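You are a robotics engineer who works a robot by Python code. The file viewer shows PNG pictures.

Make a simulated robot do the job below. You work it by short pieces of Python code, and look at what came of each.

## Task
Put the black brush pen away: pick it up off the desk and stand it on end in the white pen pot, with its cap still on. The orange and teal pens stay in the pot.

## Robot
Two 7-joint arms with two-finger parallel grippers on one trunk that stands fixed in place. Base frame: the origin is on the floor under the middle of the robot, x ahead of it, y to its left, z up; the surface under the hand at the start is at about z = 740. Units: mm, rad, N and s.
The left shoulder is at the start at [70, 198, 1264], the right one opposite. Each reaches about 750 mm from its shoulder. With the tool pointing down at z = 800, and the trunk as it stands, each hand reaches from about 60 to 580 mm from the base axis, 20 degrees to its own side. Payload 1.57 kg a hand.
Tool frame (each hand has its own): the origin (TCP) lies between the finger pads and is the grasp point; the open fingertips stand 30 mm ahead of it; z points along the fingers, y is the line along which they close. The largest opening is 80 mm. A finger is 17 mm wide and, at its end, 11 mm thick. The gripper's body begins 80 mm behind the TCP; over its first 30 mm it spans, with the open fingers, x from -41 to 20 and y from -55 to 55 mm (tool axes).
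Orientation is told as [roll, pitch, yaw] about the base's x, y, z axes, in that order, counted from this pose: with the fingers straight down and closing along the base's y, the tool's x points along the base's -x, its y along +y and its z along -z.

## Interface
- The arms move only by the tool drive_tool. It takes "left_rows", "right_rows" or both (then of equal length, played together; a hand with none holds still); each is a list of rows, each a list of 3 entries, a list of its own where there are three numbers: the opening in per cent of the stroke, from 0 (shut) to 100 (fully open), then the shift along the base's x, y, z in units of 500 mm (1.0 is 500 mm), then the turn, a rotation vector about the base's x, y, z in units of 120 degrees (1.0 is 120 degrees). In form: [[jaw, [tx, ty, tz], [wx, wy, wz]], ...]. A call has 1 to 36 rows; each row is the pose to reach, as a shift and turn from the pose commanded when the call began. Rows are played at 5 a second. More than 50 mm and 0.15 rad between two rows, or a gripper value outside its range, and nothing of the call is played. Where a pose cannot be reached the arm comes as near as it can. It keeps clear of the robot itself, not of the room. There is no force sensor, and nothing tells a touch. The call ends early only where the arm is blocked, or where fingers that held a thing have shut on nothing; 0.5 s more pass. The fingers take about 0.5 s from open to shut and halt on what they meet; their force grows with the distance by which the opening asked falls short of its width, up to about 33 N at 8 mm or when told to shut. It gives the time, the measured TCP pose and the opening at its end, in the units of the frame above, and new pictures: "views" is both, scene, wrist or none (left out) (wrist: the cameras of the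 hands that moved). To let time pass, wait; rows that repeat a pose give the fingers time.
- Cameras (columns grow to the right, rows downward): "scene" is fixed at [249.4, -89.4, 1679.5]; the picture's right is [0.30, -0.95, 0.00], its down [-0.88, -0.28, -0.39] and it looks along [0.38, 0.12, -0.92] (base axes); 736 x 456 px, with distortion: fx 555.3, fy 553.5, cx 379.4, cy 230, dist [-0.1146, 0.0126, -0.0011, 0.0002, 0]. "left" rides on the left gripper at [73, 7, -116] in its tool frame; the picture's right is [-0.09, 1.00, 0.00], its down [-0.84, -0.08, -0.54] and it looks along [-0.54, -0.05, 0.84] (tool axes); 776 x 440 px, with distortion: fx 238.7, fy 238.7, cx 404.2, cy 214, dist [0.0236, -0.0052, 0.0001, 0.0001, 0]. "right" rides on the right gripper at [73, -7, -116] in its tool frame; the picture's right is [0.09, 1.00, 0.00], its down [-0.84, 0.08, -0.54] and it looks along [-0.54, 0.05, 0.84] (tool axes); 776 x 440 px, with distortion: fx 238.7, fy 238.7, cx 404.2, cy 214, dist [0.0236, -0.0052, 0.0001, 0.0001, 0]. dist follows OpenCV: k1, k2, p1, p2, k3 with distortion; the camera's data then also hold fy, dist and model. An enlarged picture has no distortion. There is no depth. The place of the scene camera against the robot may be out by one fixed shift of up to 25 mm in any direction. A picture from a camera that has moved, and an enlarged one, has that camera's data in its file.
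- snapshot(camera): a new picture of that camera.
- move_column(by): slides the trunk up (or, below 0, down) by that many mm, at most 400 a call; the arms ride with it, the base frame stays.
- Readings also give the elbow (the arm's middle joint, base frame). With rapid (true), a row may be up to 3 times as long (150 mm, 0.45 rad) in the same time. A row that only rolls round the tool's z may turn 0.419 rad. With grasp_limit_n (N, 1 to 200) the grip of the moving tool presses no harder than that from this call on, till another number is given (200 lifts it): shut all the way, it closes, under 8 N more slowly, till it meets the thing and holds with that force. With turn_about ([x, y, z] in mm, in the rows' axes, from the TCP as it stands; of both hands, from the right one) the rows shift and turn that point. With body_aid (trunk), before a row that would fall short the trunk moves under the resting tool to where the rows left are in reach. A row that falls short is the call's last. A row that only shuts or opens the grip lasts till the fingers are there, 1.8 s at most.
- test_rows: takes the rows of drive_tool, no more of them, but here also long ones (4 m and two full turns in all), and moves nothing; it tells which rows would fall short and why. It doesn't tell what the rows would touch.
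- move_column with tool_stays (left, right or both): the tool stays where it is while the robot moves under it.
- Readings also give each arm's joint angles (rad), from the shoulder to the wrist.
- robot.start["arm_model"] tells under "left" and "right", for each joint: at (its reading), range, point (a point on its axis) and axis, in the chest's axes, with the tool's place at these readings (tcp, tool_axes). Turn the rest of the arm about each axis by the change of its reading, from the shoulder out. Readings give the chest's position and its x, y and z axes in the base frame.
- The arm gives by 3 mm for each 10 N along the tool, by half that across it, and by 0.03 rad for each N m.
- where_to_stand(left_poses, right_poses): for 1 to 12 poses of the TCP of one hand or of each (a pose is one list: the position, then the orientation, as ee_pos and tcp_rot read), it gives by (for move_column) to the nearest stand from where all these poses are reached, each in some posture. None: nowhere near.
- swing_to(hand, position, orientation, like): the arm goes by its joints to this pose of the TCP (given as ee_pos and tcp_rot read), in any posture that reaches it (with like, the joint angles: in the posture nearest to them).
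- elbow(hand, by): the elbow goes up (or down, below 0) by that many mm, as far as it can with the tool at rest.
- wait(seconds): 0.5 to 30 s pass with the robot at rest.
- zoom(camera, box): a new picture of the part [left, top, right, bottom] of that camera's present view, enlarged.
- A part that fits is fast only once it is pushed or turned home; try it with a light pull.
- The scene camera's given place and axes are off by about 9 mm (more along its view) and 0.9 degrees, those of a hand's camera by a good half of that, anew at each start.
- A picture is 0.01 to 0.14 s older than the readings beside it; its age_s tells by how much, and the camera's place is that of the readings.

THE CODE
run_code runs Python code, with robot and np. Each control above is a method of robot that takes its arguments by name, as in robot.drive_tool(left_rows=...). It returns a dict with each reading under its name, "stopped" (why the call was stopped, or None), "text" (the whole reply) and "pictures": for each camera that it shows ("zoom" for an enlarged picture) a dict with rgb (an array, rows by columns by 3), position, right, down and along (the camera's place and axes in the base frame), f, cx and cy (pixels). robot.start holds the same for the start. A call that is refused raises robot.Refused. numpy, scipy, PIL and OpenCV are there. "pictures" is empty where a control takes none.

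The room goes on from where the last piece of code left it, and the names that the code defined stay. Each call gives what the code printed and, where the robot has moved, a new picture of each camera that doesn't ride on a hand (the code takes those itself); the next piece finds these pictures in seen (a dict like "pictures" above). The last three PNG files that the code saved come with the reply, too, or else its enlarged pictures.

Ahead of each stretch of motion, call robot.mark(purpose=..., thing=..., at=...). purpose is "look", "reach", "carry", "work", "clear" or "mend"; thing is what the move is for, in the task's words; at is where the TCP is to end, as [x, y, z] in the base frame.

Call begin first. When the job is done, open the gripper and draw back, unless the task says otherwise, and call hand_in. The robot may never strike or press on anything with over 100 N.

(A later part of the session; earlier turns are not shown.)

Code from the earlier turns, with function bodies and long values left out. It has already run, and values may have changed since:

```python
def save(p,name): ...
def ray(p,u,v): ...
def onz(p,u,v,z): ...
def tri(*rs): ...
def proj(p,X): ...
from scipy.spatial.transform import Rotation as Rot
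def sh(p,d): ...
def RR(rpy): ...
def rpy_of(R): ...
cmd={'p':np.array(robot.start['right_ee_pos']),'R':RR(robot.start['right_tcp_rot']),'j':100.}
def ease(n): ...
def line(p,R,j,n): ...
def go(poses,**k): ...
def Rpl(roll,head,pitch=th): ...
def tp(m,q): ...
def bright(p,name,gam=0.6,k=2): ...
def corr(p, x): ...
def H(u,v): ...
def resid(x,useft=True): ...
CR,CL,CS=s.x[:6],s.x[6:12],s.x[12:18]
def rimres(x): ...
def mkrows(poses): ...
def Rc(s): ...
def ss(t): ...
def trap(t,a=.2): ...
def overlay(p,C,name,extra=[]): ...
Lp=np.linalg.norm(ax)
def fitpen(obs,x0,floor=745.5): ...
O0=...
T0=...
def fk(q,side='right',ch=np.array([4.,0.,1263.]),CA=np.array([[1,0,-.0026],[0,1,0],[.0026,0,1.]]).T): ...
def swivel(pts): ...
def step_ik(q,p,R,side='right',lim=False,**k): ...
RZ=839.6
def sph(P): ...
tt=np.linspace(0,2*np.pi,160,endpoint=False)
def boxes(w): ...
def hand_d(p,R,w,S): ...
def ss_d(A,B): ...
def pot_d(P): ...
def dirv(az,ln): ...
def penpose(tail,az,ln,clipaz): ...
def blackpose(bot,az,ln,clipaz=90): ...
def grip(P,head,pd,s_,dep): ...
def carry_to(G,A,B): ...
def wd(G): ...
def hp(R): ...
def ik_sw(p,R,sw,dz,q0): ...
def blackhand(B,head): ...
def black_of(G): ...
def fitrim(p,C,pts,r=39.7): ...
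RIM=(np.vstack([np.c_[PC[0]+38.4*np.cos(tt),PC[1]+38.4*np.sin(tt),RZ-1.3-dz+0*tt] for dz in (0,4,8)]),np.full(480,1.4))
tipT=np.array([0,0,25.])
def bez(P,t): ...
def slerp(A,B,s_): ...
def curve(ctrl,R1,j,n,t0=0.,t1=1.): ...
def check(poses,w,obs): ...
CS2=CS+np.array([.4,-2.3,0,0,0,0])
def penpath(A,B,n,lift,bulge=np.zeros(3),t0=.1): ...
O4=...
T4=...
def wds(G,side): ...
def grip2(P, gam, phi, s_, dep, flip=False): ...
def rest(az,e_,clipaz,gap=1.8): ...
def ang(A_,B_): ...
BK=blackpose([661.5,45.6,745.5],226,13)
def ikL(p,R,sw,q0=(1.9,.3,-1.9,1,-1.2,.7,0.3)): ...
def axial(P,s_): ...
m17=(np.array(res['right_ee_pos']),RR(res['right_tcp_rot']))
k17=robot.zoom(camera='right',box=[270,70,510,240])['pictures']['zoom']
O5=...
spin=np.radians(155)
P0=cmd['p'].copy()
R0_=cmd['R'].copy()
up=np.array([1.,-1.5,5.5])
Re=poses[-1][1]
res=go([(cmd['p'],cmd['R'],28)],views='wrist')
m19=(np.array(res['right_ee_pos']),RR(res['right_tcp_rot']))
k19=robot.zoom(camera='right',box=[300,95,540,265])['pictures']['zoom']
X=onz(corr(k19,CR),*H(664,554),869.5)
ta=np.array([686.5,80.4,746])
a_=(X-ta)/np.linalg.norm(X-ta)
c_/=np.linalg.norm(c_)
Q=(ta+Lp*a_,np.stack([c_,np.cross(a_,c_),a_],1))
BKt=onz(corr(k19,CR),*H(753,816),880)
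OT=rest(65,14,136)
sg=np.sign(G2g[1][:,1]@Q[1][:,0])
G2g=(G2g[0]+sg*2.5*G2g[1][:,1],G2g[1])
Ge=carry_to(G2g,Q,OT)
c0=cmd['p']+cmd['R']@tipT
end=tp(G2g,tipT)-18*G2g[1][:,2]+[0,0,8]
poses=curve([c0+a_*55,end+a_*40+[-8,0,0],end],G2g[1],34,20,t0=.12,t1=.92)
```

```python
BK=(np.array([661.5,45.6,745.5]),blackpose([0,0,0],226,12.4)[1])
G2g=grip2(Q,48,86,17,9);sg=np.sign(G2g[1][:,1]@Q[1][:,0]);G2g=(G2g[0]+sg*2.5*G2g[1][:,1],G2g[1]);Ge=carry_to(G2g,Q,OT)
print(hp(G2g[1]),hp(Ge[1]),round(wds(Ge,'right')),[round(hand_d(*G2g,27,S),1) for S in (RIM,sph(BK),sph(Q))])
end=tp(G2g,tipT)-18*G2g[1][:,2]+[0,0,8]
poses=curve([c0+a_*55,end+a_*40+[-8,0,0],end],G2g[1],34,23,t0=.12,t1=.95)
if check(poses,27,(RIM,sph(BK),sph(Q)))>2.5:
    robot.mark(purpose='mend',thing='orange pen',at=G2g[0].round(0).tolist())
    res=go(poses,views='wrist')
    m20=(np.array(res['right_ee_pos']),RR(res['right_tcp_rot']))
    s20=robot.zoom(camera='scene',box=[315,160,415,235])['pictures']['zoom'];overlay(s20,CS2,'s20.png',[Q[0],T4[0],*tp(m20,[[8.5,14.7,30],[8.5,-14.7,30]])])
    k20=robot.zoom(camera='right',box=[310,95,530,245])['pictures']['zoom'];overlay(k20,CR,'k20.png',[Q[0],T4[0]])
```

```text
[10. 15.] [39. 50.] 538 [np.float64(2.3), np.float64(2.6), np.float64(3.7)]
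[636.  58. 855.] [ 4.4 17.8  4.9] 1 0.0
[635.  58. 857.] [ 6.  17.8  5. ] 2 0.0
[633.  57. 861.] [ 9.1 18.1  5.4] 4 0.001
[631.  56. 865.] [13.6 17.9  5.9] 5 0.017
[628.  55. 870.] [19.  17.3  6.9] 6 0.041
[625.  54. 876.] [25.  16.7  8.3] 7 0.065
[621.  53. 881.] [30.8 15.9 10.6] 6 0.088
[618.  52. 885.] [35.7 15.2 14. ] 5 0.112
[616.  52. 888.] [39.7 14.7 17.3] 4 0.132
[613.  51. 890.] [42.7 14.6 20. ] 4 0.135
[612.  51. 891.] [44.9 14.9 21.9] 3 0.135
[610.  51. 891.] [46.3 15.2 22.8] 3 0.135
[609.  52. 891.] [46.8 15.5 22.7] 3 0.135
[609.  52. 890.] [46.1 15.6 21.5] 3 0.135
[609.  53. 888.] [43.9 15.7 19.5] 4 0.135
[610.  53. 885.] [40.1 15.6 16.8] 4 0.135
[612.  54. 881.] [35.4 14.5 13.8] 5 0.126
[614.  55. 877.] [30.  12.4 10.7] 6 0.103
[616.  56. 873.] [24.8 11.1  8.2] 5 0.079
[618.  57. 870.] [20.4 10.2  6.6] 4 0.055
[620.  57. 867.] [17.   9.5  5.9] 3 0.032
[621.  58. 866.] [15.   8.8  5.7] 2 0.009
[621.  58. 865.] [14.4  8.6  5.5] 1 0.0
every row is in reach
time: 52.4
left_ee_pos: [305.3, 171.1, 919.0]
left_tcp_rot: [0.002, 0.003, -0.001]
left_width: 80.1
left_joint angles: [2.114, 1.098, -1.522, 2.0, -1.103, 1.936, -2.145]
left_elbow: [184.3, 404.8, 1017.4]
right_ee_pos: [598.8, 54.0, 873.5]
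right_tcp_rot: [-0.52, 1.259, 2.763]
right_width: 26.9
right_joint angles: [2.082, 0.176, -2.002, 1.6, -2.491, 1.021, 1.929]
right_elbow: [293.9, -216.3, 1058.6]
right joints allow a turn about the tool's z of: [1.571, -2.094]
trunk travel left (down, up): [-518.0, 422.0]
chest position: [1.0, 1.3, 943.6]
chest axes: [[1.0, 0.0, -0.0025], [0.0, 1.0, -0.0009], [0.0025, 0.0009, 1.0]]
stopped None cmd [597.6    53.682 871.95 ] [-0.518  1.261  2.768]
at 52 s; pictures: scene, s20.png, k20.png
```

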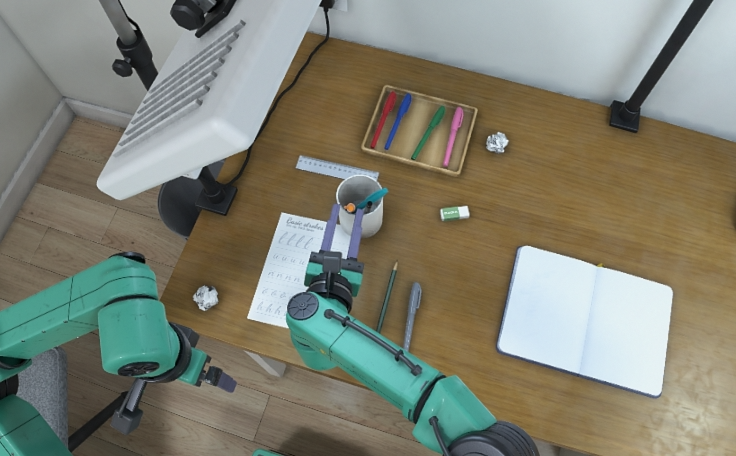

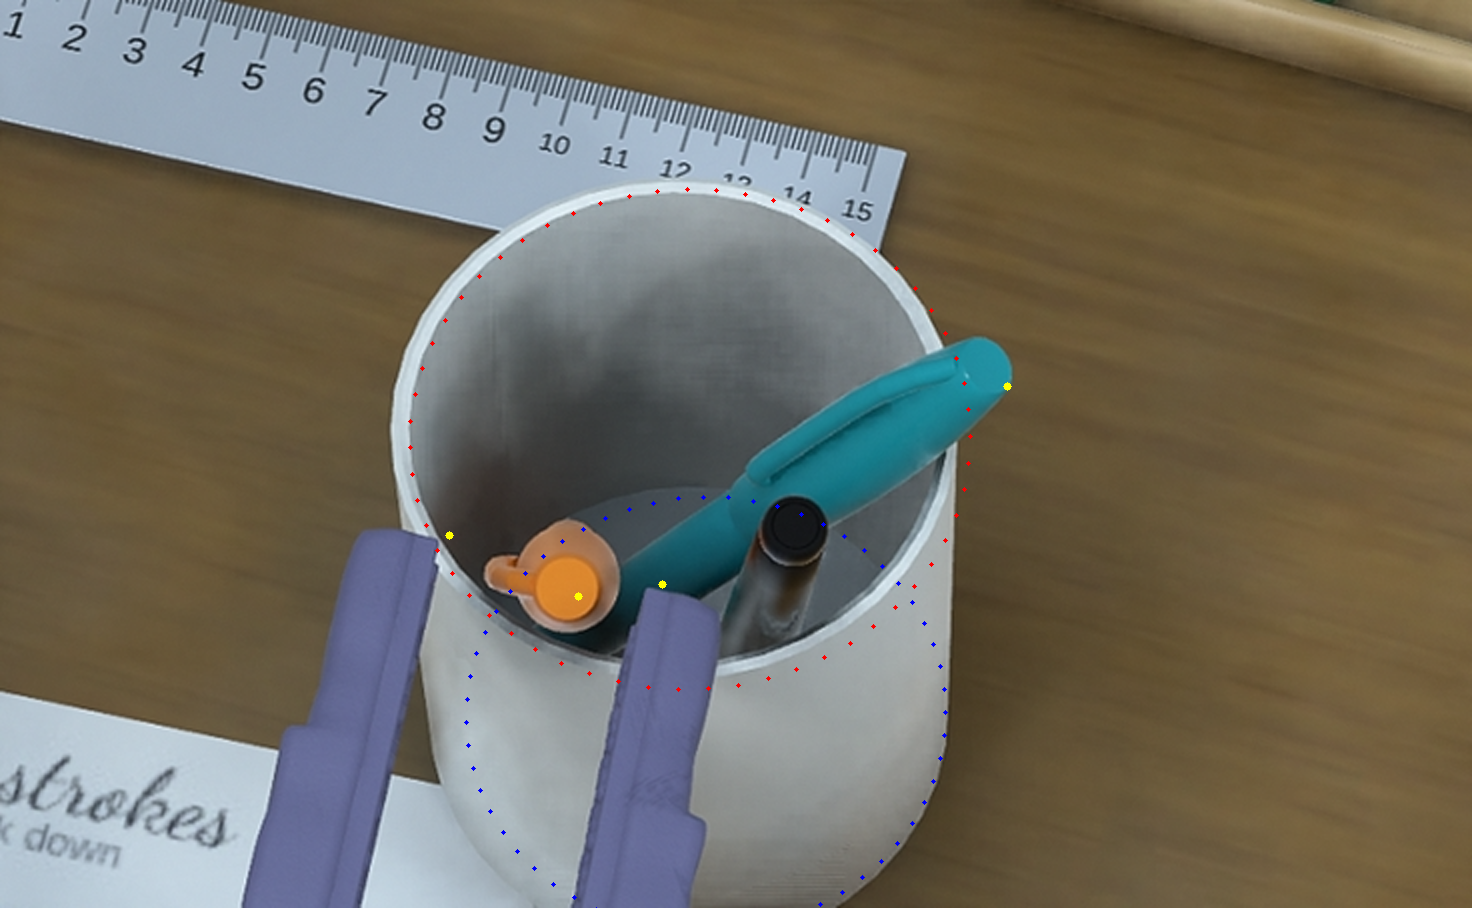

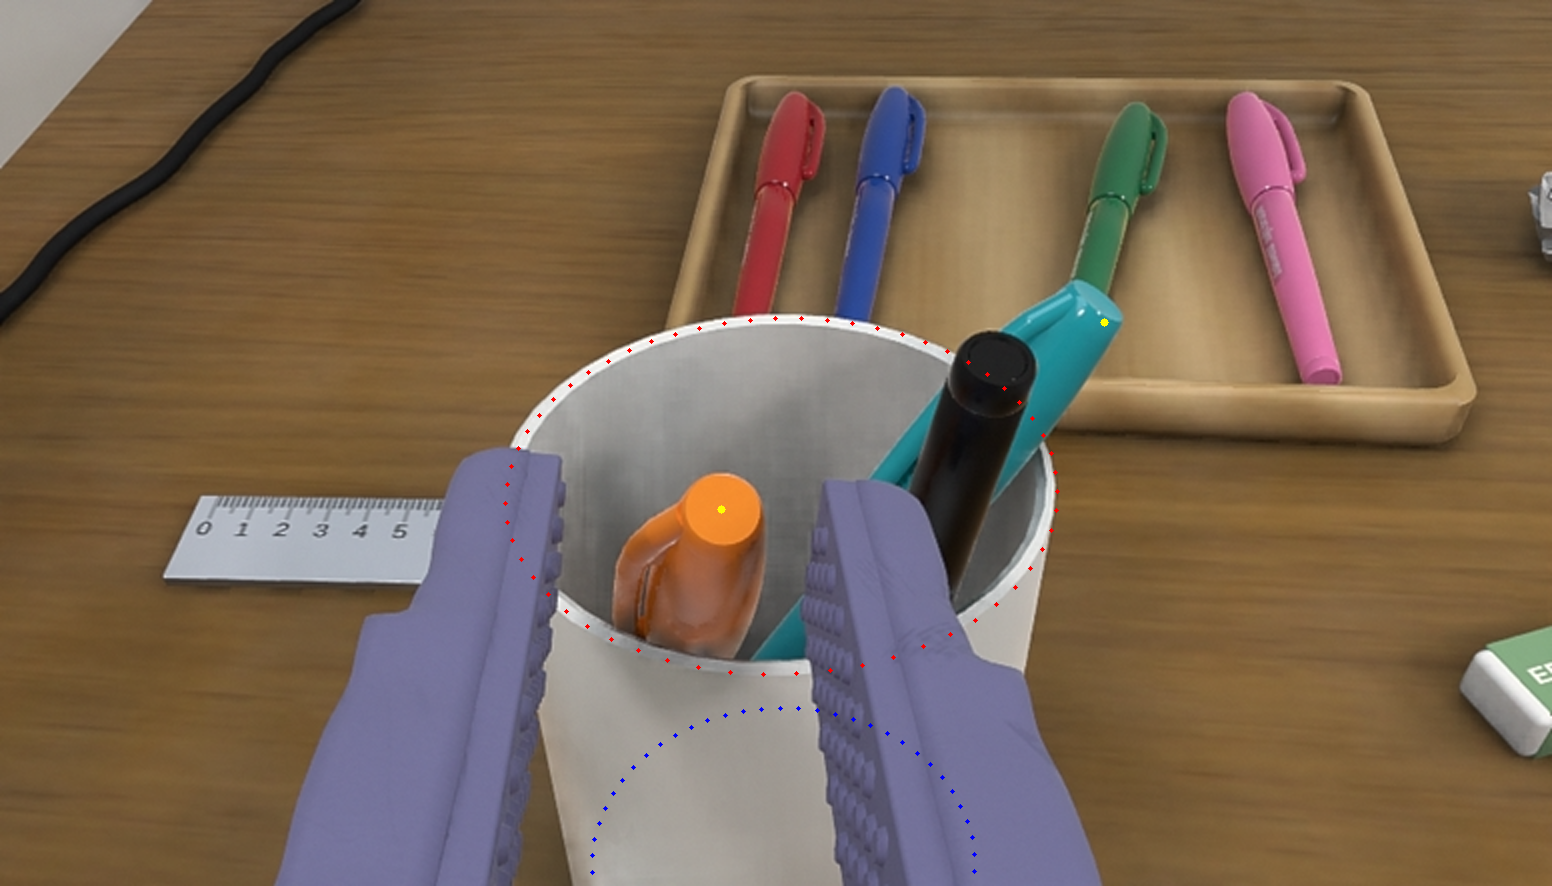

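```python
P=G2g[0]+np.array([-.3,0,-.3])
res=go(line(P,G2g[1],31,5)+[(P,G2g[1],0)],views='wrist',grasp_limit_n=9)
m21=(np.array(res['right_ee_pos']),RR(res['right_tcp_rot']))
s21=robot.zoom(camera='scene',box=[315,160,415,235])['pictures']['zoom'];bright(s21,'s21.png',.8)
k21=robot.zoom(camera='right',box=[310,95,530,245])['pictures']['zoom'];overlay(k21,CR,'k21.png',[Q[0],T4[0]])
```

```text
time: 54.6
left_ee_pos: [305.4, 171.1, 918.9]
left_tcp_rot: [0.002, 0.003, -0.001]
left_width: 80.1
left_joint angles: [2.114, 1.098, -1.522, 2.0, -1.103, 1.936, -2.145]
left_elbow: [184.3, 404.8, 1017.4]
right_ee_pos: [614.8, 58.9, 858.9]
right_tcp_rot: [-0.518, 1.264, 2.761]
right_width: 18.0
right_joint angles: [2.025, 0.141, -2.012, 1.517, -2.531, 0.991, 1.929]
right_elbow: [301.2, -211.7, 1045.4]
right joints allow a turn about the tool's z of: [1.571, -1.92]
trunk travel left (down, up): [-518.0, 422.0]
chest position: [1.1, 1.2, 943.6]
chest axes: [[1.0, 0.0, -0.0025], [0.0, 1.0, -0.0009], [0.0025, 0.0009, 1.0]]
stopped None cmd [614.417  56.552 858.878] [-0.518  1.261  2.768]
at 55 s; pictures: scene, s21.png, k21.png
```

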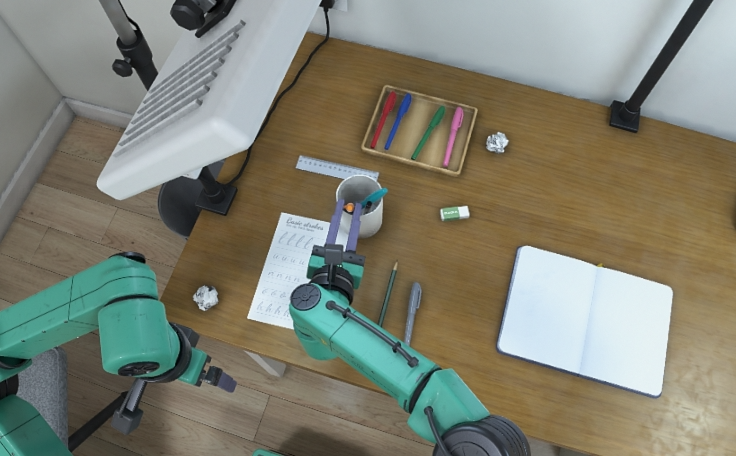

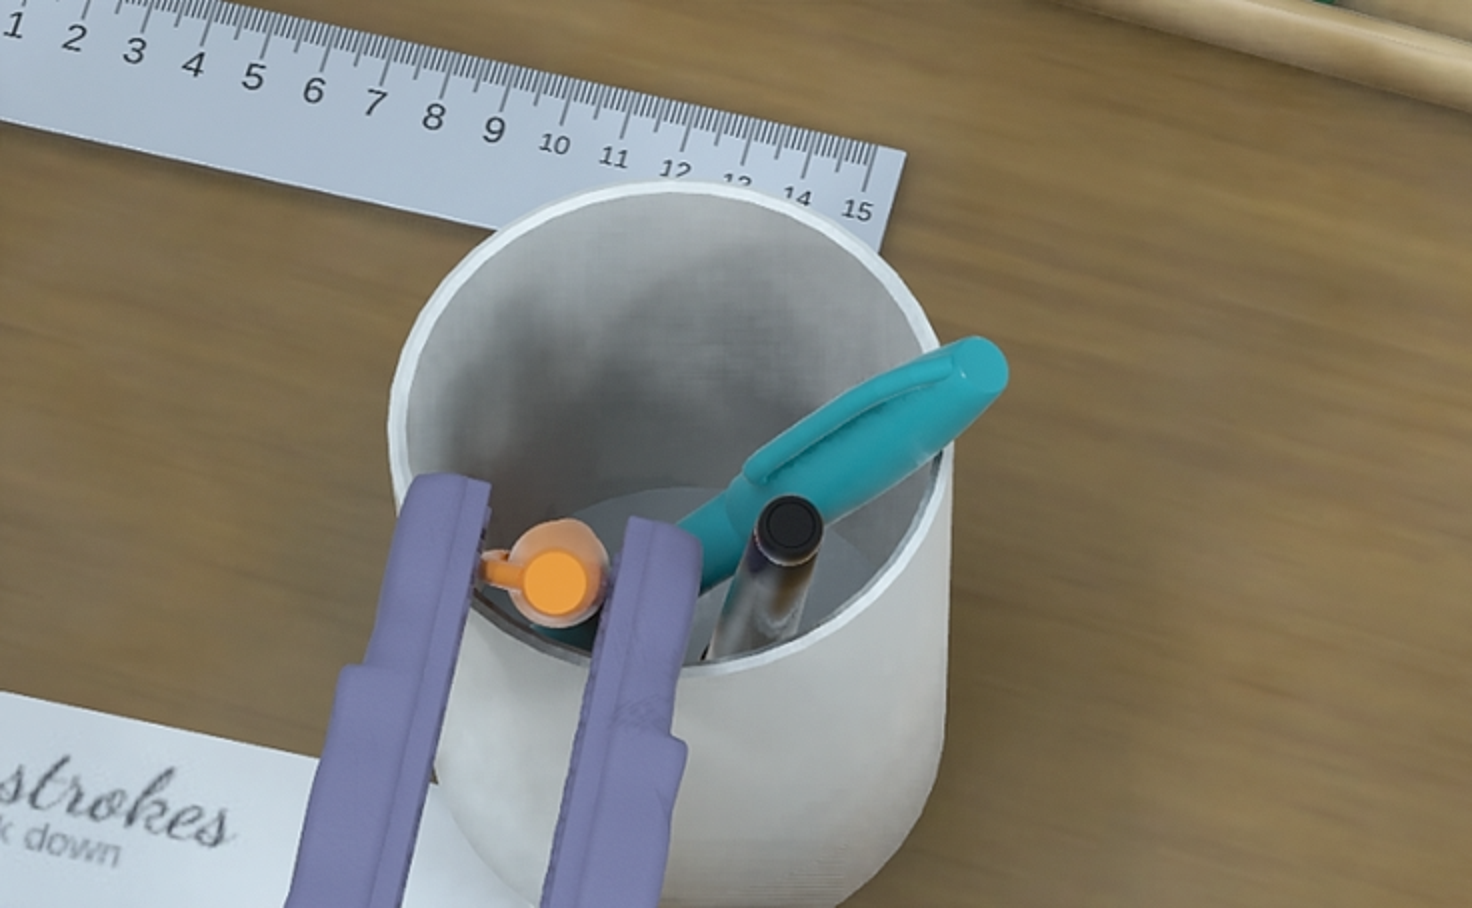

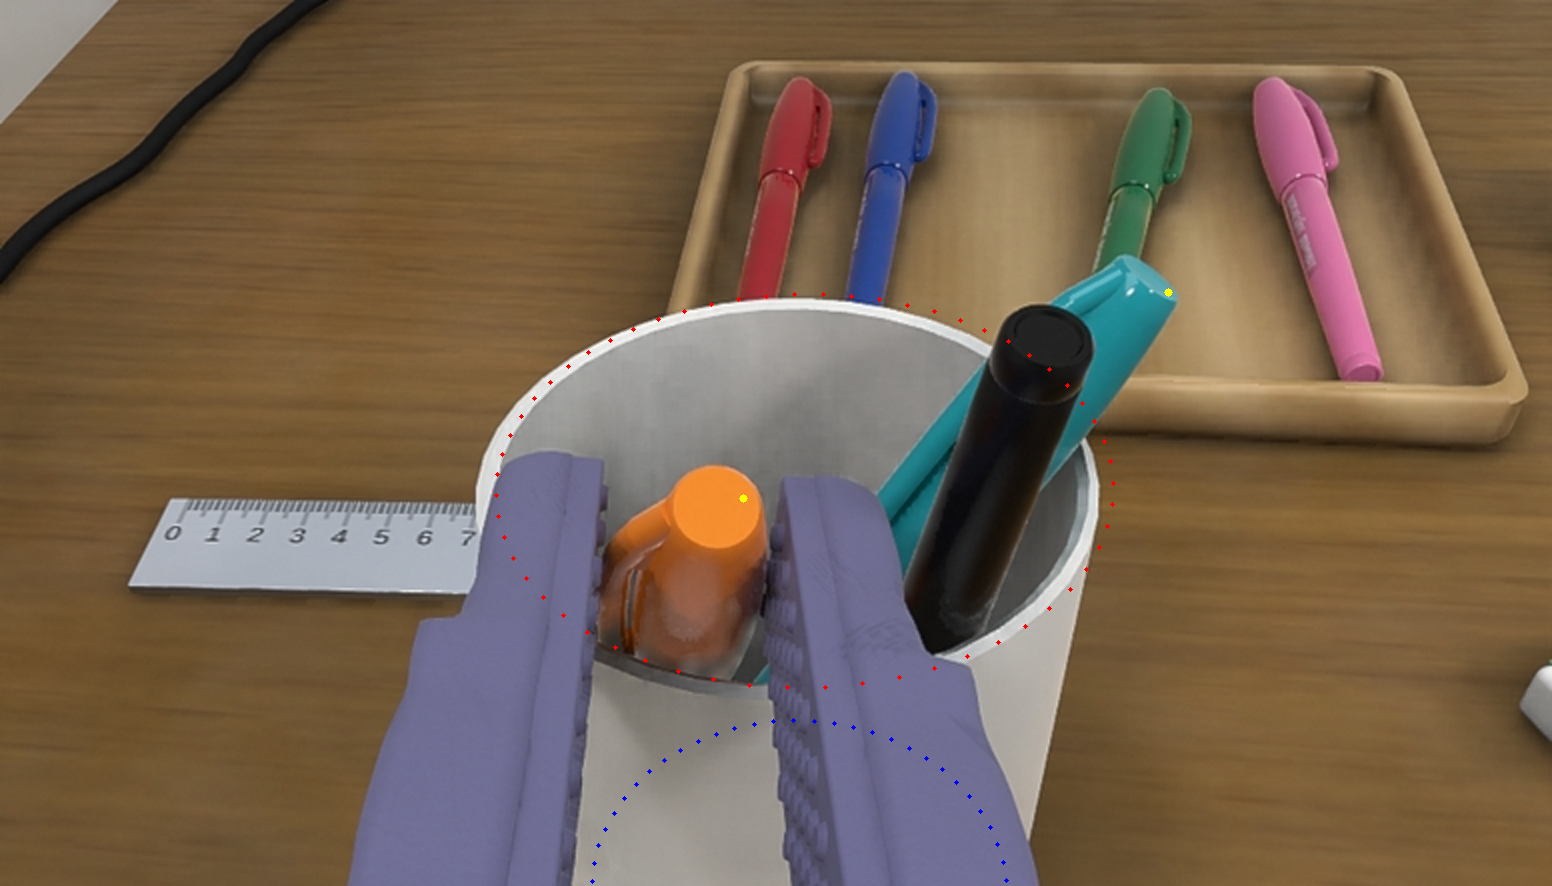

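```python
X,e_=tri(ray(corr(k21,CR),*H(715,506)),ray(corr(s21,CS2+[1.6,0,0,0,0,0]),*H(555,581)));print(X,e_)
PC=np.array([669.7,53.2]);pot=np.array([*PC,RZ,39.7])
RIM=(np.vstack([np.c_[PC[0]+38.4*np.cos(tt),PC[1]+38.4*np.sin(tt),RZ-1.3-dz+0*tt] for dz in (0,4,8)]),np.full(480,1.4))
T5=(T4[0]+np.array([1.,1.3,.7]),T4[1]);BK=(BK[0]+np.array([.4,1.,0]),BK[1])
ta=np.array([686.5,81,746.3]);a_=(X-ta)/np.linalg.norm(X-ta);c_=Q[1][:,0]-a_*(Q[1][:,0]@a_);c_/=np.linalg.norm(c_)
Q2=(ta+Lp*a_,np.stack([c_,np.cross(a_,c_),a_],1))
Qc=(Q2[0]-(m21[0]-cmd['p']),Q2[1])
OT=rest(63,13,136,gap=2.2);OTc=(OT[0]-np.array([.7,1.,0.]),OT[1])
poses,pens=penpath(Qc,OTc,20,4,np.array([3.,0,0]),t0=.05)
print([(float(round(pot_d(P),1)),float(round(ss_d(sph(P),sph(T5)),1))) for P in pens],wds(poses[-1],'right'))
if check(poses,18,(RIM,sph(BK),sph(T5)))>1.5:
    robot.mark(purpose='mend',thing='orange pen',at=poses[-1][0].round(0).tolist())
    res=go(poses,views='wrist')
    m22=(np.array(res['right_ee_pos']),RR(res['right_tcp_rot']))
    s22=robot.zoom(camera='scene',box=[315,155,415,230])['pictures']['zoom'];bright(s22,'s22.png',.8)
    k22=robot.zoom(camera='right',box=[290,130,530,300])['pictures']['zoom'];overlay(k22,CR,'k22.png',[OT[0],OT[0]-Lp*OT[1][:,2]])
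```

```text
[631.5  57.4 863.9] [0.2, 0.2]
[(1.8, -2.4), (2.5, -1.9), (3.1, -1.3), (3.6, -0.6), (4.2, -0.1), (5.1, 0.4), (6.1, 1.0), (7.3, 1.5), (8.5, 1.8), (9.3, 2.1), (9.1, 2.1), (8.6, 2.0), (8.0, 1.7), (7.3, 1.1), (6.5, 0.6), (5.7, 0.3), (4.9, 0.1), (4.1, -0.0), (3.7, 0.0), (3.7, 0.1)] 537.2954700170371
[638.  61. 853.] [ 2.9  6.2 27.2] 0 0.0
[639.  61. 854.] [ 3.8  6.4 27.3] 1 0.007
[640.  61. 856.] [ 5.6  6.8 26.9] 2 0.02
[641.  62. 858.] [ 8.3  7.4 25.9] 3 0.033
[644.  63. 859.] [10.8  8.2 24.4] 4 0.046
[647.  65. 861.] [12.   7.8 22.6] 5 0.06
[651.  66. 863.] [13.1  6.7 21.2] 5 0.07
[655.  68. 864.] [14.   5.9 20.7] 5 0.071
[659.  70. 865.] [14.7  5.4 20.8] 5 0.071
[662.  72. 866.] [15.3  5.2 21.7] 5 0.071
[666.  74. 867.] [15.8  5.2 23.4] 5 0.071
[669.  76. 867.] [16.1  7.3 25.5] 5 0.071
[673.  77. 867.] [16.4 11.4 27.6] 5 0.071
[676.  79. 867.] [16.5 16.3 29.7] 5 0.07
[678.  81. 867.] [16.5 20.6 31.3] 4 0.06
[680.  82. 866.] [16.  24.2 32.2] 3 0.046
[681.  83. 865.] [14.9 26.5 32.7] 2 0.033
[682.  83. 863.] [13.6 27.6 32.6] 2 0.02
[682.  83. 862.] [12.6 27.8 32.2] 1 0.007
[682.  83. 862.] [12.2 27.5 31.9] 0 0.0
every row is in reach
time: 59.0
left_ee_pos: [305.4, 171.3, 918.9]
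left_tcp_rot: [0.002, 0.003, -0.001]
left_width: 80.1
left_joint angles: [2.114, 1.098, -1.522, 2.0, -1.103, 1.936, -2.145]
left_elbow: [184.3, 404.8, 1017.4]
right_ee_pos: [670.5, 73.9, 880.6]
right_tcp_rot: [0.058, 0.708, -2.371]
right_width: 18.0
right_joint angles: [1.751, -0.117, -1.686, 0.251, -1.157, 1.035, -0.431]
right_elbow: [310.3, -141.1, 984.1]
right joints allow a turn about the tool's z of: [3.491, -2.443]
trunk travel left (down, up): [-518.0, 422.0]
chest position: [1.4, 1.4, 943.6]
chest axes: [[1.0, 0.0, -0.0029], [0.0, 1.0, -0.0011], [0.0029, 0.0011, 1.0]]
stopped None cmd [669.849  72.908 880.905] [ 0.059  0.703 -2.365]
at 59 s; pictures: scene, s22.png, k22.png
```

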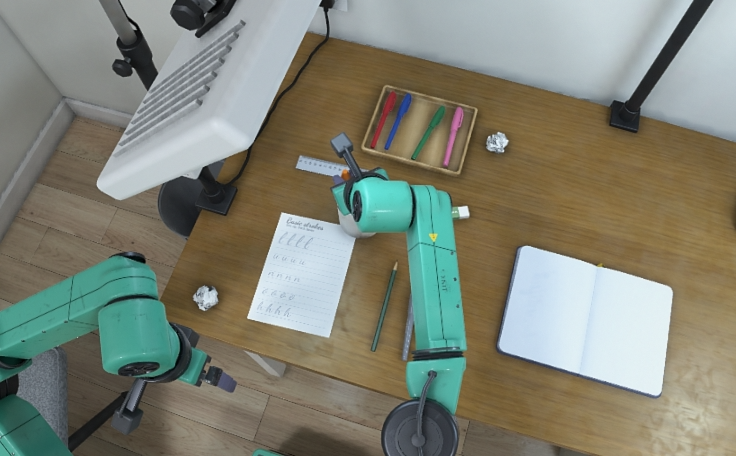

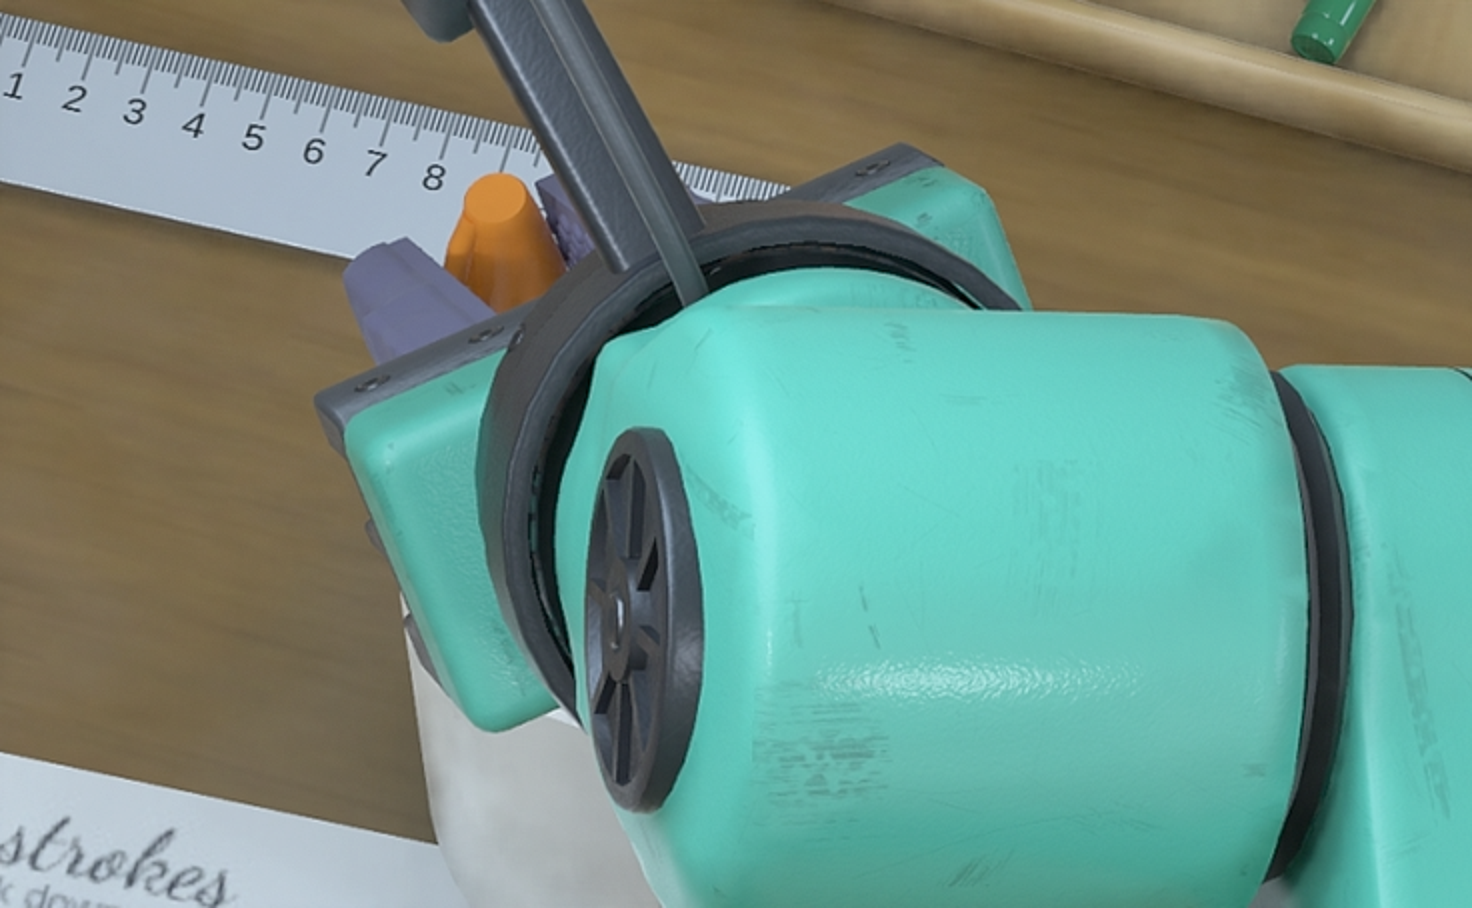

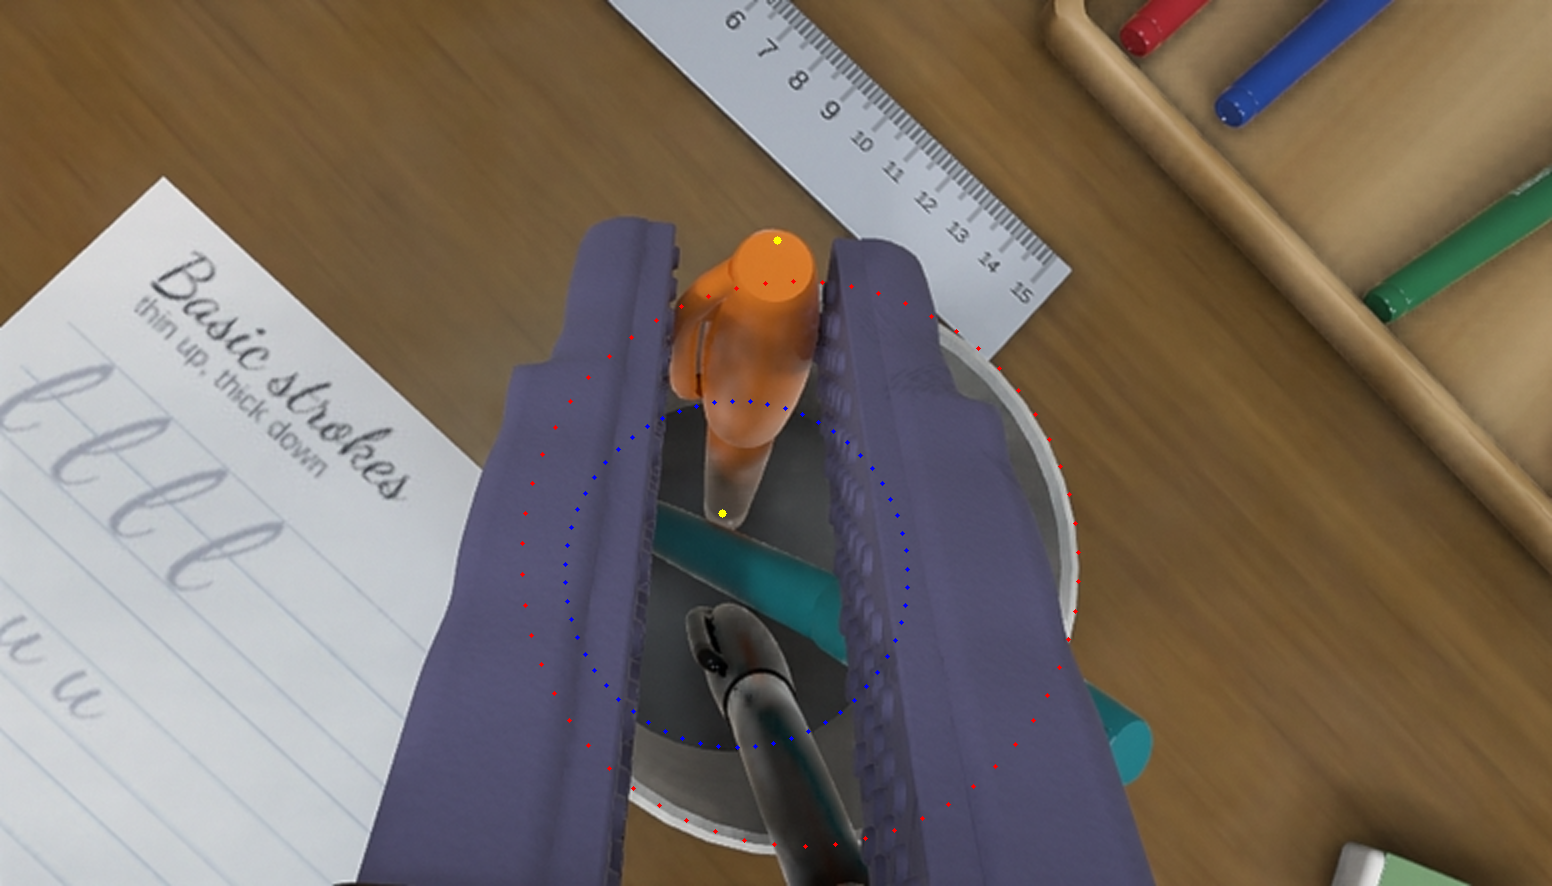

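```python
CS3=CS2+[1.6,0,0,0,0,0]
O6=fitpen([('top',k22,CR,H(773,265),.5),('top',s22,CS3,H(496,197),1),('tail',k22,CR,H(724,514),1),('junc',k22,CR,H(743,415),1),('clip',k22,CR,H(686,386),1)],[684,84,881],floor=746)
print(pot_d(O6),ang(O6,O0),fitrim(k22,CR,[H(*q) for q in [(945,322),(1035,420),(1079,560),(1070,635),(640,805),(700,840),(770,854)]]))
P=cmd['p']+1.6*dirv(63,90)+[0,0,-.5]
robot.mark(purpose='mend',thing='orange pen',at=P.round(0).tolist())
res=go([(P,cmd['R'],0),(P,cmd['R'],40)],views='wrist')
m23=(np.array(res['right_ee_pos']),RR(res['right_tcp_rot']))
k23=robot.zoom(camera='right',box=[290,130,530,300])['pictures']['zoom'];bright(k23,'k23.png',.75)
```

```text
cost 1.6 top [682.9  81.9 883.7] tail [675.4  64.2 746.8] axis [0.054 0.128 0.99 ] clip [-0.74   0.671 -0.046] lean 8.0
4.6532681429795435 8.19797573995554 (array([668.4,  53.7, 843. ]), array([668.8,  53.4,  40.5]), np.float64(0.31))
time: 59.7
left_ee_pos: [305.4, 171.0, 919.0]
left_tcp_rot: [0.002, 0.003, -0.001]
left_width: 80.1
left_joint angles: [2.114, 1.098, -1.522, 2.0, -1.103, 1.936, -2.145]
left_elbow: [184.3, 404.8, 1017.4]
right_ee_pos: [671.9, 76.0, 881.1]
right_tcp_rot: [0.056, 0.708, -2.369]
right_width: 31.8
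right_joint angles: [1.744, -0.152, -1.684, 0.192, -1.148, 1.044, -0.457]
right_elbow: [312.6, -134.5, 981.5]
right joints allow a turn about the tool's z of: [3.491, -2.443]
trunk travel left (down, up): [-518.0, 422.0]
chest position: [1.4, 1.2, 943.6]
chest axes: [[1.0, 0.0, -0.0029], [0.0, 1.0, -0.0008], [0.0029, 0.0008, 1.0]]
stopped None cmd [670.575  74.334 880.405] [ 0.059  0.703 -2.365]
at 60 s; pictures: scene, k23.png
```

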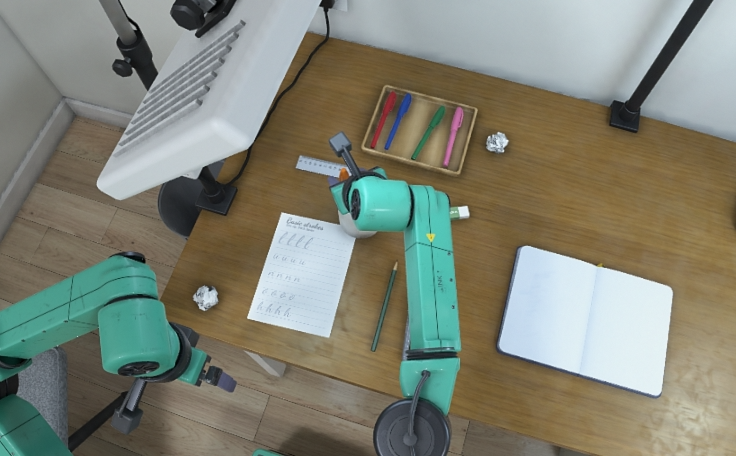

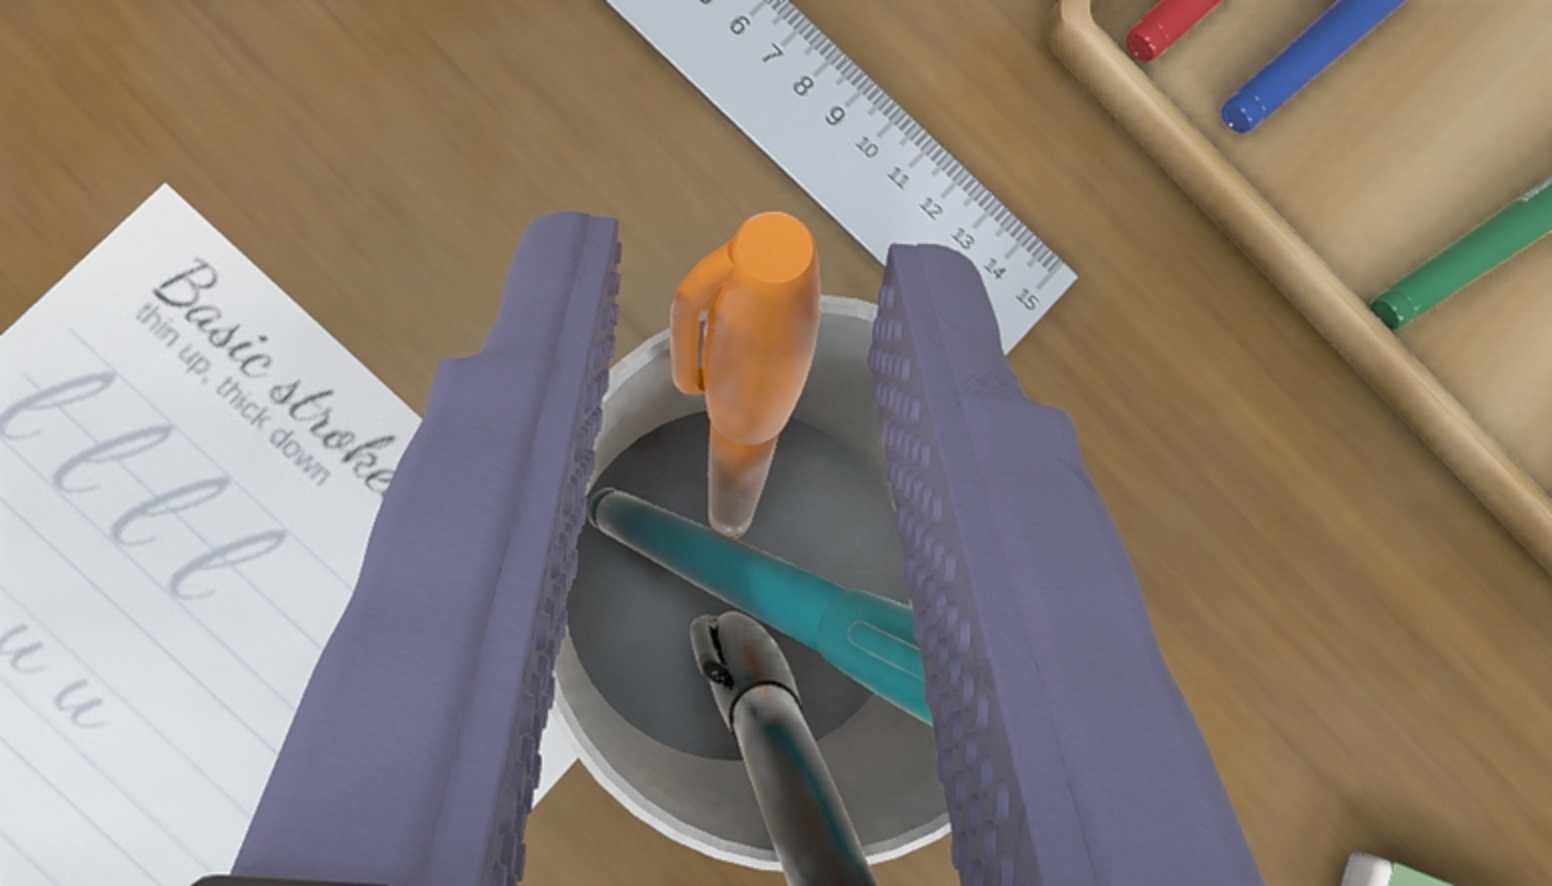

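```python
O7=fitpen([('top',k23,CR,H(773,247),.5),('tail',k23,CR,H(729,519),1),('junc',k23,CR,H(747,412),1),('clip',k23,CR,H(687,380),1)],[684,84,881],floor=745.5)
print(ang(O7,O0),pot_d(O7))
T6=fitpen([('top',k21,CR,H(1148,280),.6),('top',s21,CS3,H(982,364),1),('top',k22,CR,H(1128,752),.7),('junc',k23,CR,H(835,615),1),('tail',k23,CR,H(600,505),1),('clip',k23,CR,H(860,634),.7),('clip',s21,CS3,H(760,468),1),('junc',s21,CS3,H(757,505),1)],[681,10,862],floor=746.5)
print(ang(T6,T0),pot_d(T6))
bt=tri(ray(corr(k21,CR),*H(1046,336)),ray(corr(s21,CS3),*H(790,524)),ray(corr(k19,CR),*H(753,816)));print('black top',bt)
bb=onz(corr(k23,CR),*H(727,632),746);print('black bottom',bb)
a_=(bb-bt[0])/np.linalg.norm(bb-bt[0]);c_=dirv(115,90);c_-=a_*(c_@a_);c_/=np.linalg.norm(c_);BK=(bb,np.stack([c_,np.cross(a_,c_),a_],1));print(bb-Lp*a_,pot_d(BK))
RT={(az,caz):rest(az,12,caz) for az in (125,135,145) for caz in range(135,215,8)}
for phi in (10,20,30,60,70,80,90,100):
  out=[]
  for gam in range(35,96,5):
    for s_,dep in ((6,7),(8,7),(10,7),(8,9),(10,9),(12,9)):
      G=grip2(T6,gam,phi,s_,dep);cy=G[1][:,1]@T6[1][:,0];ext=max(6.5,10*abs(cy)+2.3)
      G=(G[0]+np.sign(cy)*(ext-6.5)/2*G[1][:,1],G[1]);w=ext+6.5+5
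      if wds(G,'right')>537: continue
      dr,db=hand_d(*G,w,RIM),hand_d(*G,w,sph(BK))
      if dr<1.5 or db<3: continue
      smax=s_+min(8.5/np.sin(np.radians(gam)),dep/max(1e-3,np.cos(np.radians(gam))))
      best=None
      for key in sorted(RT,key=lambda k_:ang(RT[k_],T0)):
        G2=carry_to(G,T6,RT[key])
        if wds(G2,'right')<535 and hand_d(*G2,w+4,sph(BK))>3 and hand_d(*G2,w+4,sph(O7))>3: best=key;break
      if best: out.append((round(ang(RT[best],T0)),-round(smax,1),gam,s_,dep,best,round(dr,1),round(db,1),hp(G[1]).tolist(),hp(G2[1]).tolist(),round(wds(G,'right')),round(wds(G2,'right'))))
  out.sort();print(phi)
  for o_ in out[:5]:print('  ',[float(v) if isinstance(v,np.floating) else v for v in o_])
```

```text
cost 0.4 top [685.8  85.2 881.9] tail [676.9  64.2 745.6] axis [0.065 0.152 0.986] clip [-0.737  0.674 -0.056] lean 9.5
8.272745864387552 1.2880259918554242
 cost 10.2 top [679.9  10.7 862.2] tail [659.9  85.4 747.7] axis [ 0.144 -0.541  0.829] clip [-0.355  0.753  0.553] lean 34.0
102.12737361241548 -0.37054443099653334
black top (array([640.4,  26.1, 880.5]), [1.3, 0.9, 1.2])
black bottom [660.202  47.211 746.   ]
[640.317  26.012 881.063] 0.8763407598458977
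10
20
30
60
   [8, -18.4, 55, 8, 7, (145, 199), 2.5, 4.2, [20.0, 40.0], [73.0, 38.0], 472, 530]
   [8, -16.4, 55, 6, 7, (145, 199), 4.5, 5.8, [20.0, 40.0], [73.0, 38.0], 472, 530]
   [16, -18.9, 50, 8, 7, (135, 191), 2.5, 7.6, [25.0, 44.0], [63.0, 44.0], 484, 522]
   [16, -17.9, 45, 8, 7, (135, 191), 2.6, 10.8, [30.0, 47.0], [62.0, 49.0], 498, 531]
   [16, -17.1, 40, 8, 7, (145, 191), 2.9, 13.9, [36.0, 50.0], [60.0, 52.0], 513, 531]
70
   [24, -18.9, 50, 8, 7, (135, 183), 2.4, 5.4, [32.0, 38.0], [65.0, 44.0], 473, 527]
   [24, -17.9, 45, 8, 7, (145, 183), 2.5, 8.4, [37.0, 42.0], [64.0, 47.0], 488, 526]
   [24, -17.1, 40, 8, 7, (145, 183), 2.8, 11.2, [42.0, 45.0], [62.0, 52.0], 504, 535]
   [24, -16.9, 50, 6, 7, (135, 183), 4.4, 6.9, [32.0, 38.0], [65.0, 44.0], 473, 527]
   [24, -16.4, 55, 6, 7, (135, 183), 4.4, 3.9, [28.0, 35.0], [67.0, 39.0], 460, 520]
80
   [32, -17.9, 45, 8, 7, (145, 175), 2.4, 5.1, [43.0, 37.0], [66.0, 48.0], 483, 531]
   [32, -16.9, 50, 6, 7, (135, 175), 4.4, 3.9, [39.0, 33.0], [68.0, 44.0], 468, 533]
   [32, -15.9, 45, 6, 7, (145, 175), 4.4, 6.5, [43.0, 37.0], [66.0, 48.0], 484, 531]
   [40, -17.1, 40, 8, 7, (135, 167), 2.7, 7.7, [48.0, 40.0], [56.0, 53.0], 500, 532]
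   [40, -16.5, 35, 8, 7, (145, 167), 2.9, 10.1, [53.0, 43.0], [53.0, 56.0], 518, 534]
90
   [48, -17.1, 40, 8, 7, (145, 159), 2.6, 4.5, [54.0, 36.0], [57.0, 51.0], 502, 526]
   [48, -15.9, 45, 6, 7, (135, 159), 4.4, 3.8, [50.0, 32.0], [60.0, 48.0], 486, 526]
   [48, -15.1, 40, 6, 7, (145, 159), 4.6, 5.6, [54.0, 36.0], [57.0, 51.0], 503, 526]
   [56, -16.5, 35, 8, 7, (135, 151), 2.8, 6.4, [58.0, 39.0], [47.0, 57.0], 520, 534]
   [56, -14.5, 35, 6, 7, (135, 151), 4.8, 7.5, [58.0, 39.0], [47.0, 57.0], 520, 534]
100
   [48, -18.9, 50, 8, 7, (145, 159), 2.4, 3.1, [53.0, 23.0], [71.0, 43.0], 481, 534]
   [48, -16.9, 50, 6, 7, (145, 159), 4.4, 4.2, [53.0, 23.0], [71.0, 43.0], 481, 534]
   [48, -16.4, 55, 6, 7, (145, 159), 4.4, 3.2, [50.0, 19.0], [72.0, 38.0], 468, 529]
   [56, -17.9, 45, 8, 7, (135, 151), 2.4, 4.1, [56.0, 27.0], [62.0, 49.0], 495, 530]
   [56, -17.1, 40, 8, 7, (145, 151), 2.6, 5.1, [59.0, 31.0], [59.0, 52.0], 510, 530]
at 60 s; pictures: none, as the robot has not moved
```

```python
def tgrip(P,s_):
    G=grip2(P,51,65,s_,8);cy=G[1][:,1]@P[1][:,0];ext=10*abs(cy)+2.3
    return (G[0]+np.sign(cy)*(ext-6.5)/2*G[1][:,1],G[1])
Gt=tgrip(T6,8.5);print(hp(Gt[1]),[round(hand_d(*Gt,24,S),1) for S in (RIM,sph(BK),sph(T6))])
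for key in ((135,183),(135,191),(145,191),(145,199)):
    G2=carry_to(Gt,T6,RT[key]);print(key,hp(G2[1]),round(wds(G2,'right')),round(ang(RT[key],T0)))
Gp=tgrip(T6,2);c0=cmd['p']+cmd['R']@tipT;end=tp(Gp,tipT)
poses=curve([c0-cmd['R'][:,2]*35+[0,0,22],end+[0,-3,48],end],Gp[1],31,16,t0=.12,t1=.85)
poses=[(p,R,40 if k<6 else 31) for k,(p,R,_) in enumerate(poses)]
print([round(min(hand_d(p,R,32,S) for S in (sph(BK),sph(O7))),1) for p,R,j in poses[:9]])
if check(poses,25,(RIM,sph(BK),sph(T6),sph(O7)))>1.5:
    robot.mark(purpose='mend',thing='teal pen',at=Gt[0].round(0).tolist())
    res=go(poses,views='wrist')
    m24=(np.array(res['right_ee_pos']),RR(res['right_tcp_rot']))
    s24=robot.zoom(camera='scene',box=[315,160,415,235])['pictures']['zoom'];overlay(s24,CS3,'s24.png',[O7[0],T6[0],*tp(m24,[[8.5,13.7,30],[8.5,-13.7,30]])])
    k24=robot.zoom(camera='right',box=[280,110,510,260])['pictures']['zoom'];overlay(k24,CR,'k24.png',[O7[0],T6[0]])
```

```text
[28. 40.] [np.float64(1.3), np.float64(5.5), np.float64(3.0)]
(135, 183) [61. 42.] 513 24
(135, 191) [69. 44.] 534 16
(145, 191) [68. 42.] 526 16
(145, 199) [77. 43.] 549 8
[np.float64(6.1), np.float64(6.2), np.float64(6.5), np.float64(8.4), np.float64(11.6), np.float64(16.8), np.float64(22.0), np.float64(25.4), np.float64(25.8)]
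[683.  84. 863.] [12.5 28.3 30.7  2.5] 2 0.0
[681.  83. 867.] [15.3 29.1 31.5  2.7] 5 0.0
[679.  79. 874.] [20.7 30.6 33.1  2.8] 7 0.02
[677.  74. 881.] [28.2 31.6 33.6  4.1] 10 0.056
[675.  67. 888.] [36.5 30.4 30.8  7.5] 10 0.091
[675.  59. 893.] [44.3 28.5 26.9 13.2] 9 0.121
[675.  51. 896.] [44.4 27.1 23.2 19.4] 8 0.124
[676.  43. 897.] [42.1 25.7 18.5 23.8] 8 0.124
[677.  35. 896.] [38.9 24.9 13.9 27.7] 8 0.124
[678.  28. 892.] [34.6 24.6  9.1 31.1] 8 0.124
[680.  23. 887.] [29.4 24.5  4.8 34.1] 8 0.109
[681.  18. 880.] [23.6 20.6  0.3 36.5] 8 0.074
[681.  16. 872.] [17.7 16.8 -2.2 37.5] 8 0.039
[682.  15. 866.] [12.6 13.7  0.1 36.7] 7 0.006
[682.  15. 861.] [ 9.  11.4  2.6 35.9] 4 0.0
[682.  15. 860.] [ 7.8 10.6  3.8 35.5] 1 0.0
every row is in reach
at 60 s; pictures: scene
```

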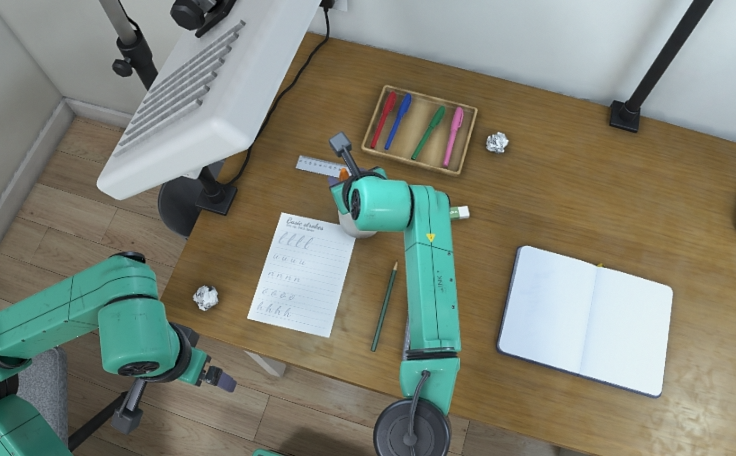

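```python
at=T6[1][:,2]
poses=curve([c0-cmd['R'][:,2]*32+[0,0,16],end+at*55+[0,0,5],end+at*30,end],Gp[1],31,17,t0=.12,t1=.8)
poses=[(p,R,40 if k<6 else 31) for k,(p,R,_) in enumerate(poses)]
print([float(round(min(hand_d(p,R,32,S) for S in (sph(BK),sph(O7))),1)) for p,R,j in poses[:9]])
if check(poses,25,(RIM,sph(BK),sph(T6),sph(O7)))>2:
    robot.mark(purpose='mend',thing='teal pen',at=Gt[0].round(0).tolist())
    res=go(poses,views='wrist')
    m24=(np.array(res['right_ee_pos']),RR(res['right_tcp_rot']))
    s24=robot.zoom(camera='scene',box=[315,160,415,235])['pictures']['zoom'];overlay(s24,CS3,'s24.png',[O7[0],T6[0],*tp(m24,[[8.5,13.7,30],[8.5,-13.7,30]])])
    k24=robot.zoom(camera='right',box=[280,110,510,260])['pictures']['zoom'];overlay(k24,CR,'k24.png',[O7[0],T6[0]])
```

```text
[6.1, 5.9, 5.2, 6.1, 12.4, 20.6, 28.5, 28.5, 29.7]
[683.  84. 863.] [12.5 28.2 30.7  2.5] 2 0.0
[681.  82. 867.] [15.3 28.8 31.3  2.4] 5 0.0
[679.  78. 873.] [20.5 30.  32.2  1.9] 8 0.017
[678.  69. 881.] [27.8 29.8 30.2  2.3] 11 0.053
[678.  58. 888.] [37.2 28.9 25.4  7.4] 14 0.089
[679.  45. 893.] [40.5 28.8 20.3 16.4] 13 0.12
[680.  33. 896.] [41.5 27.7 17.6 25.8] 12 0.125
[681.  23. 896.] [42.5 27.6 17.2 35.2] 10 0.125
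[683.  14. 895.] [42.9 28.8 17.4 42.6] 8 0.125
[684.   8. 892.] [41.  30.2 16.1 47.5] 7 0.125
[685.   5. 887.] [37.2 30.6 13.4 50.2] 6 0.111
[685.   5. 881.] [31.6 28.   9.6 49.9] 6 0.076
[684.   7. 874.] [24.4 23.2  6.  46.4] 7 0.04
[683.  10. 868.] [17.5 18.1  5.3 42.1] 7 0.006
[682.  13. 864.] [12.2 14.   4.7 38.5] 5 0.0
[682.  14. 861.] [ 8.9 11.5  4.3 36.2] 3 0.0
[682.  15. 860.] [ 7.8 10.6  4.2 35.5] 1 0.0
every row is in reach
at 60 s; pictures: scene
```

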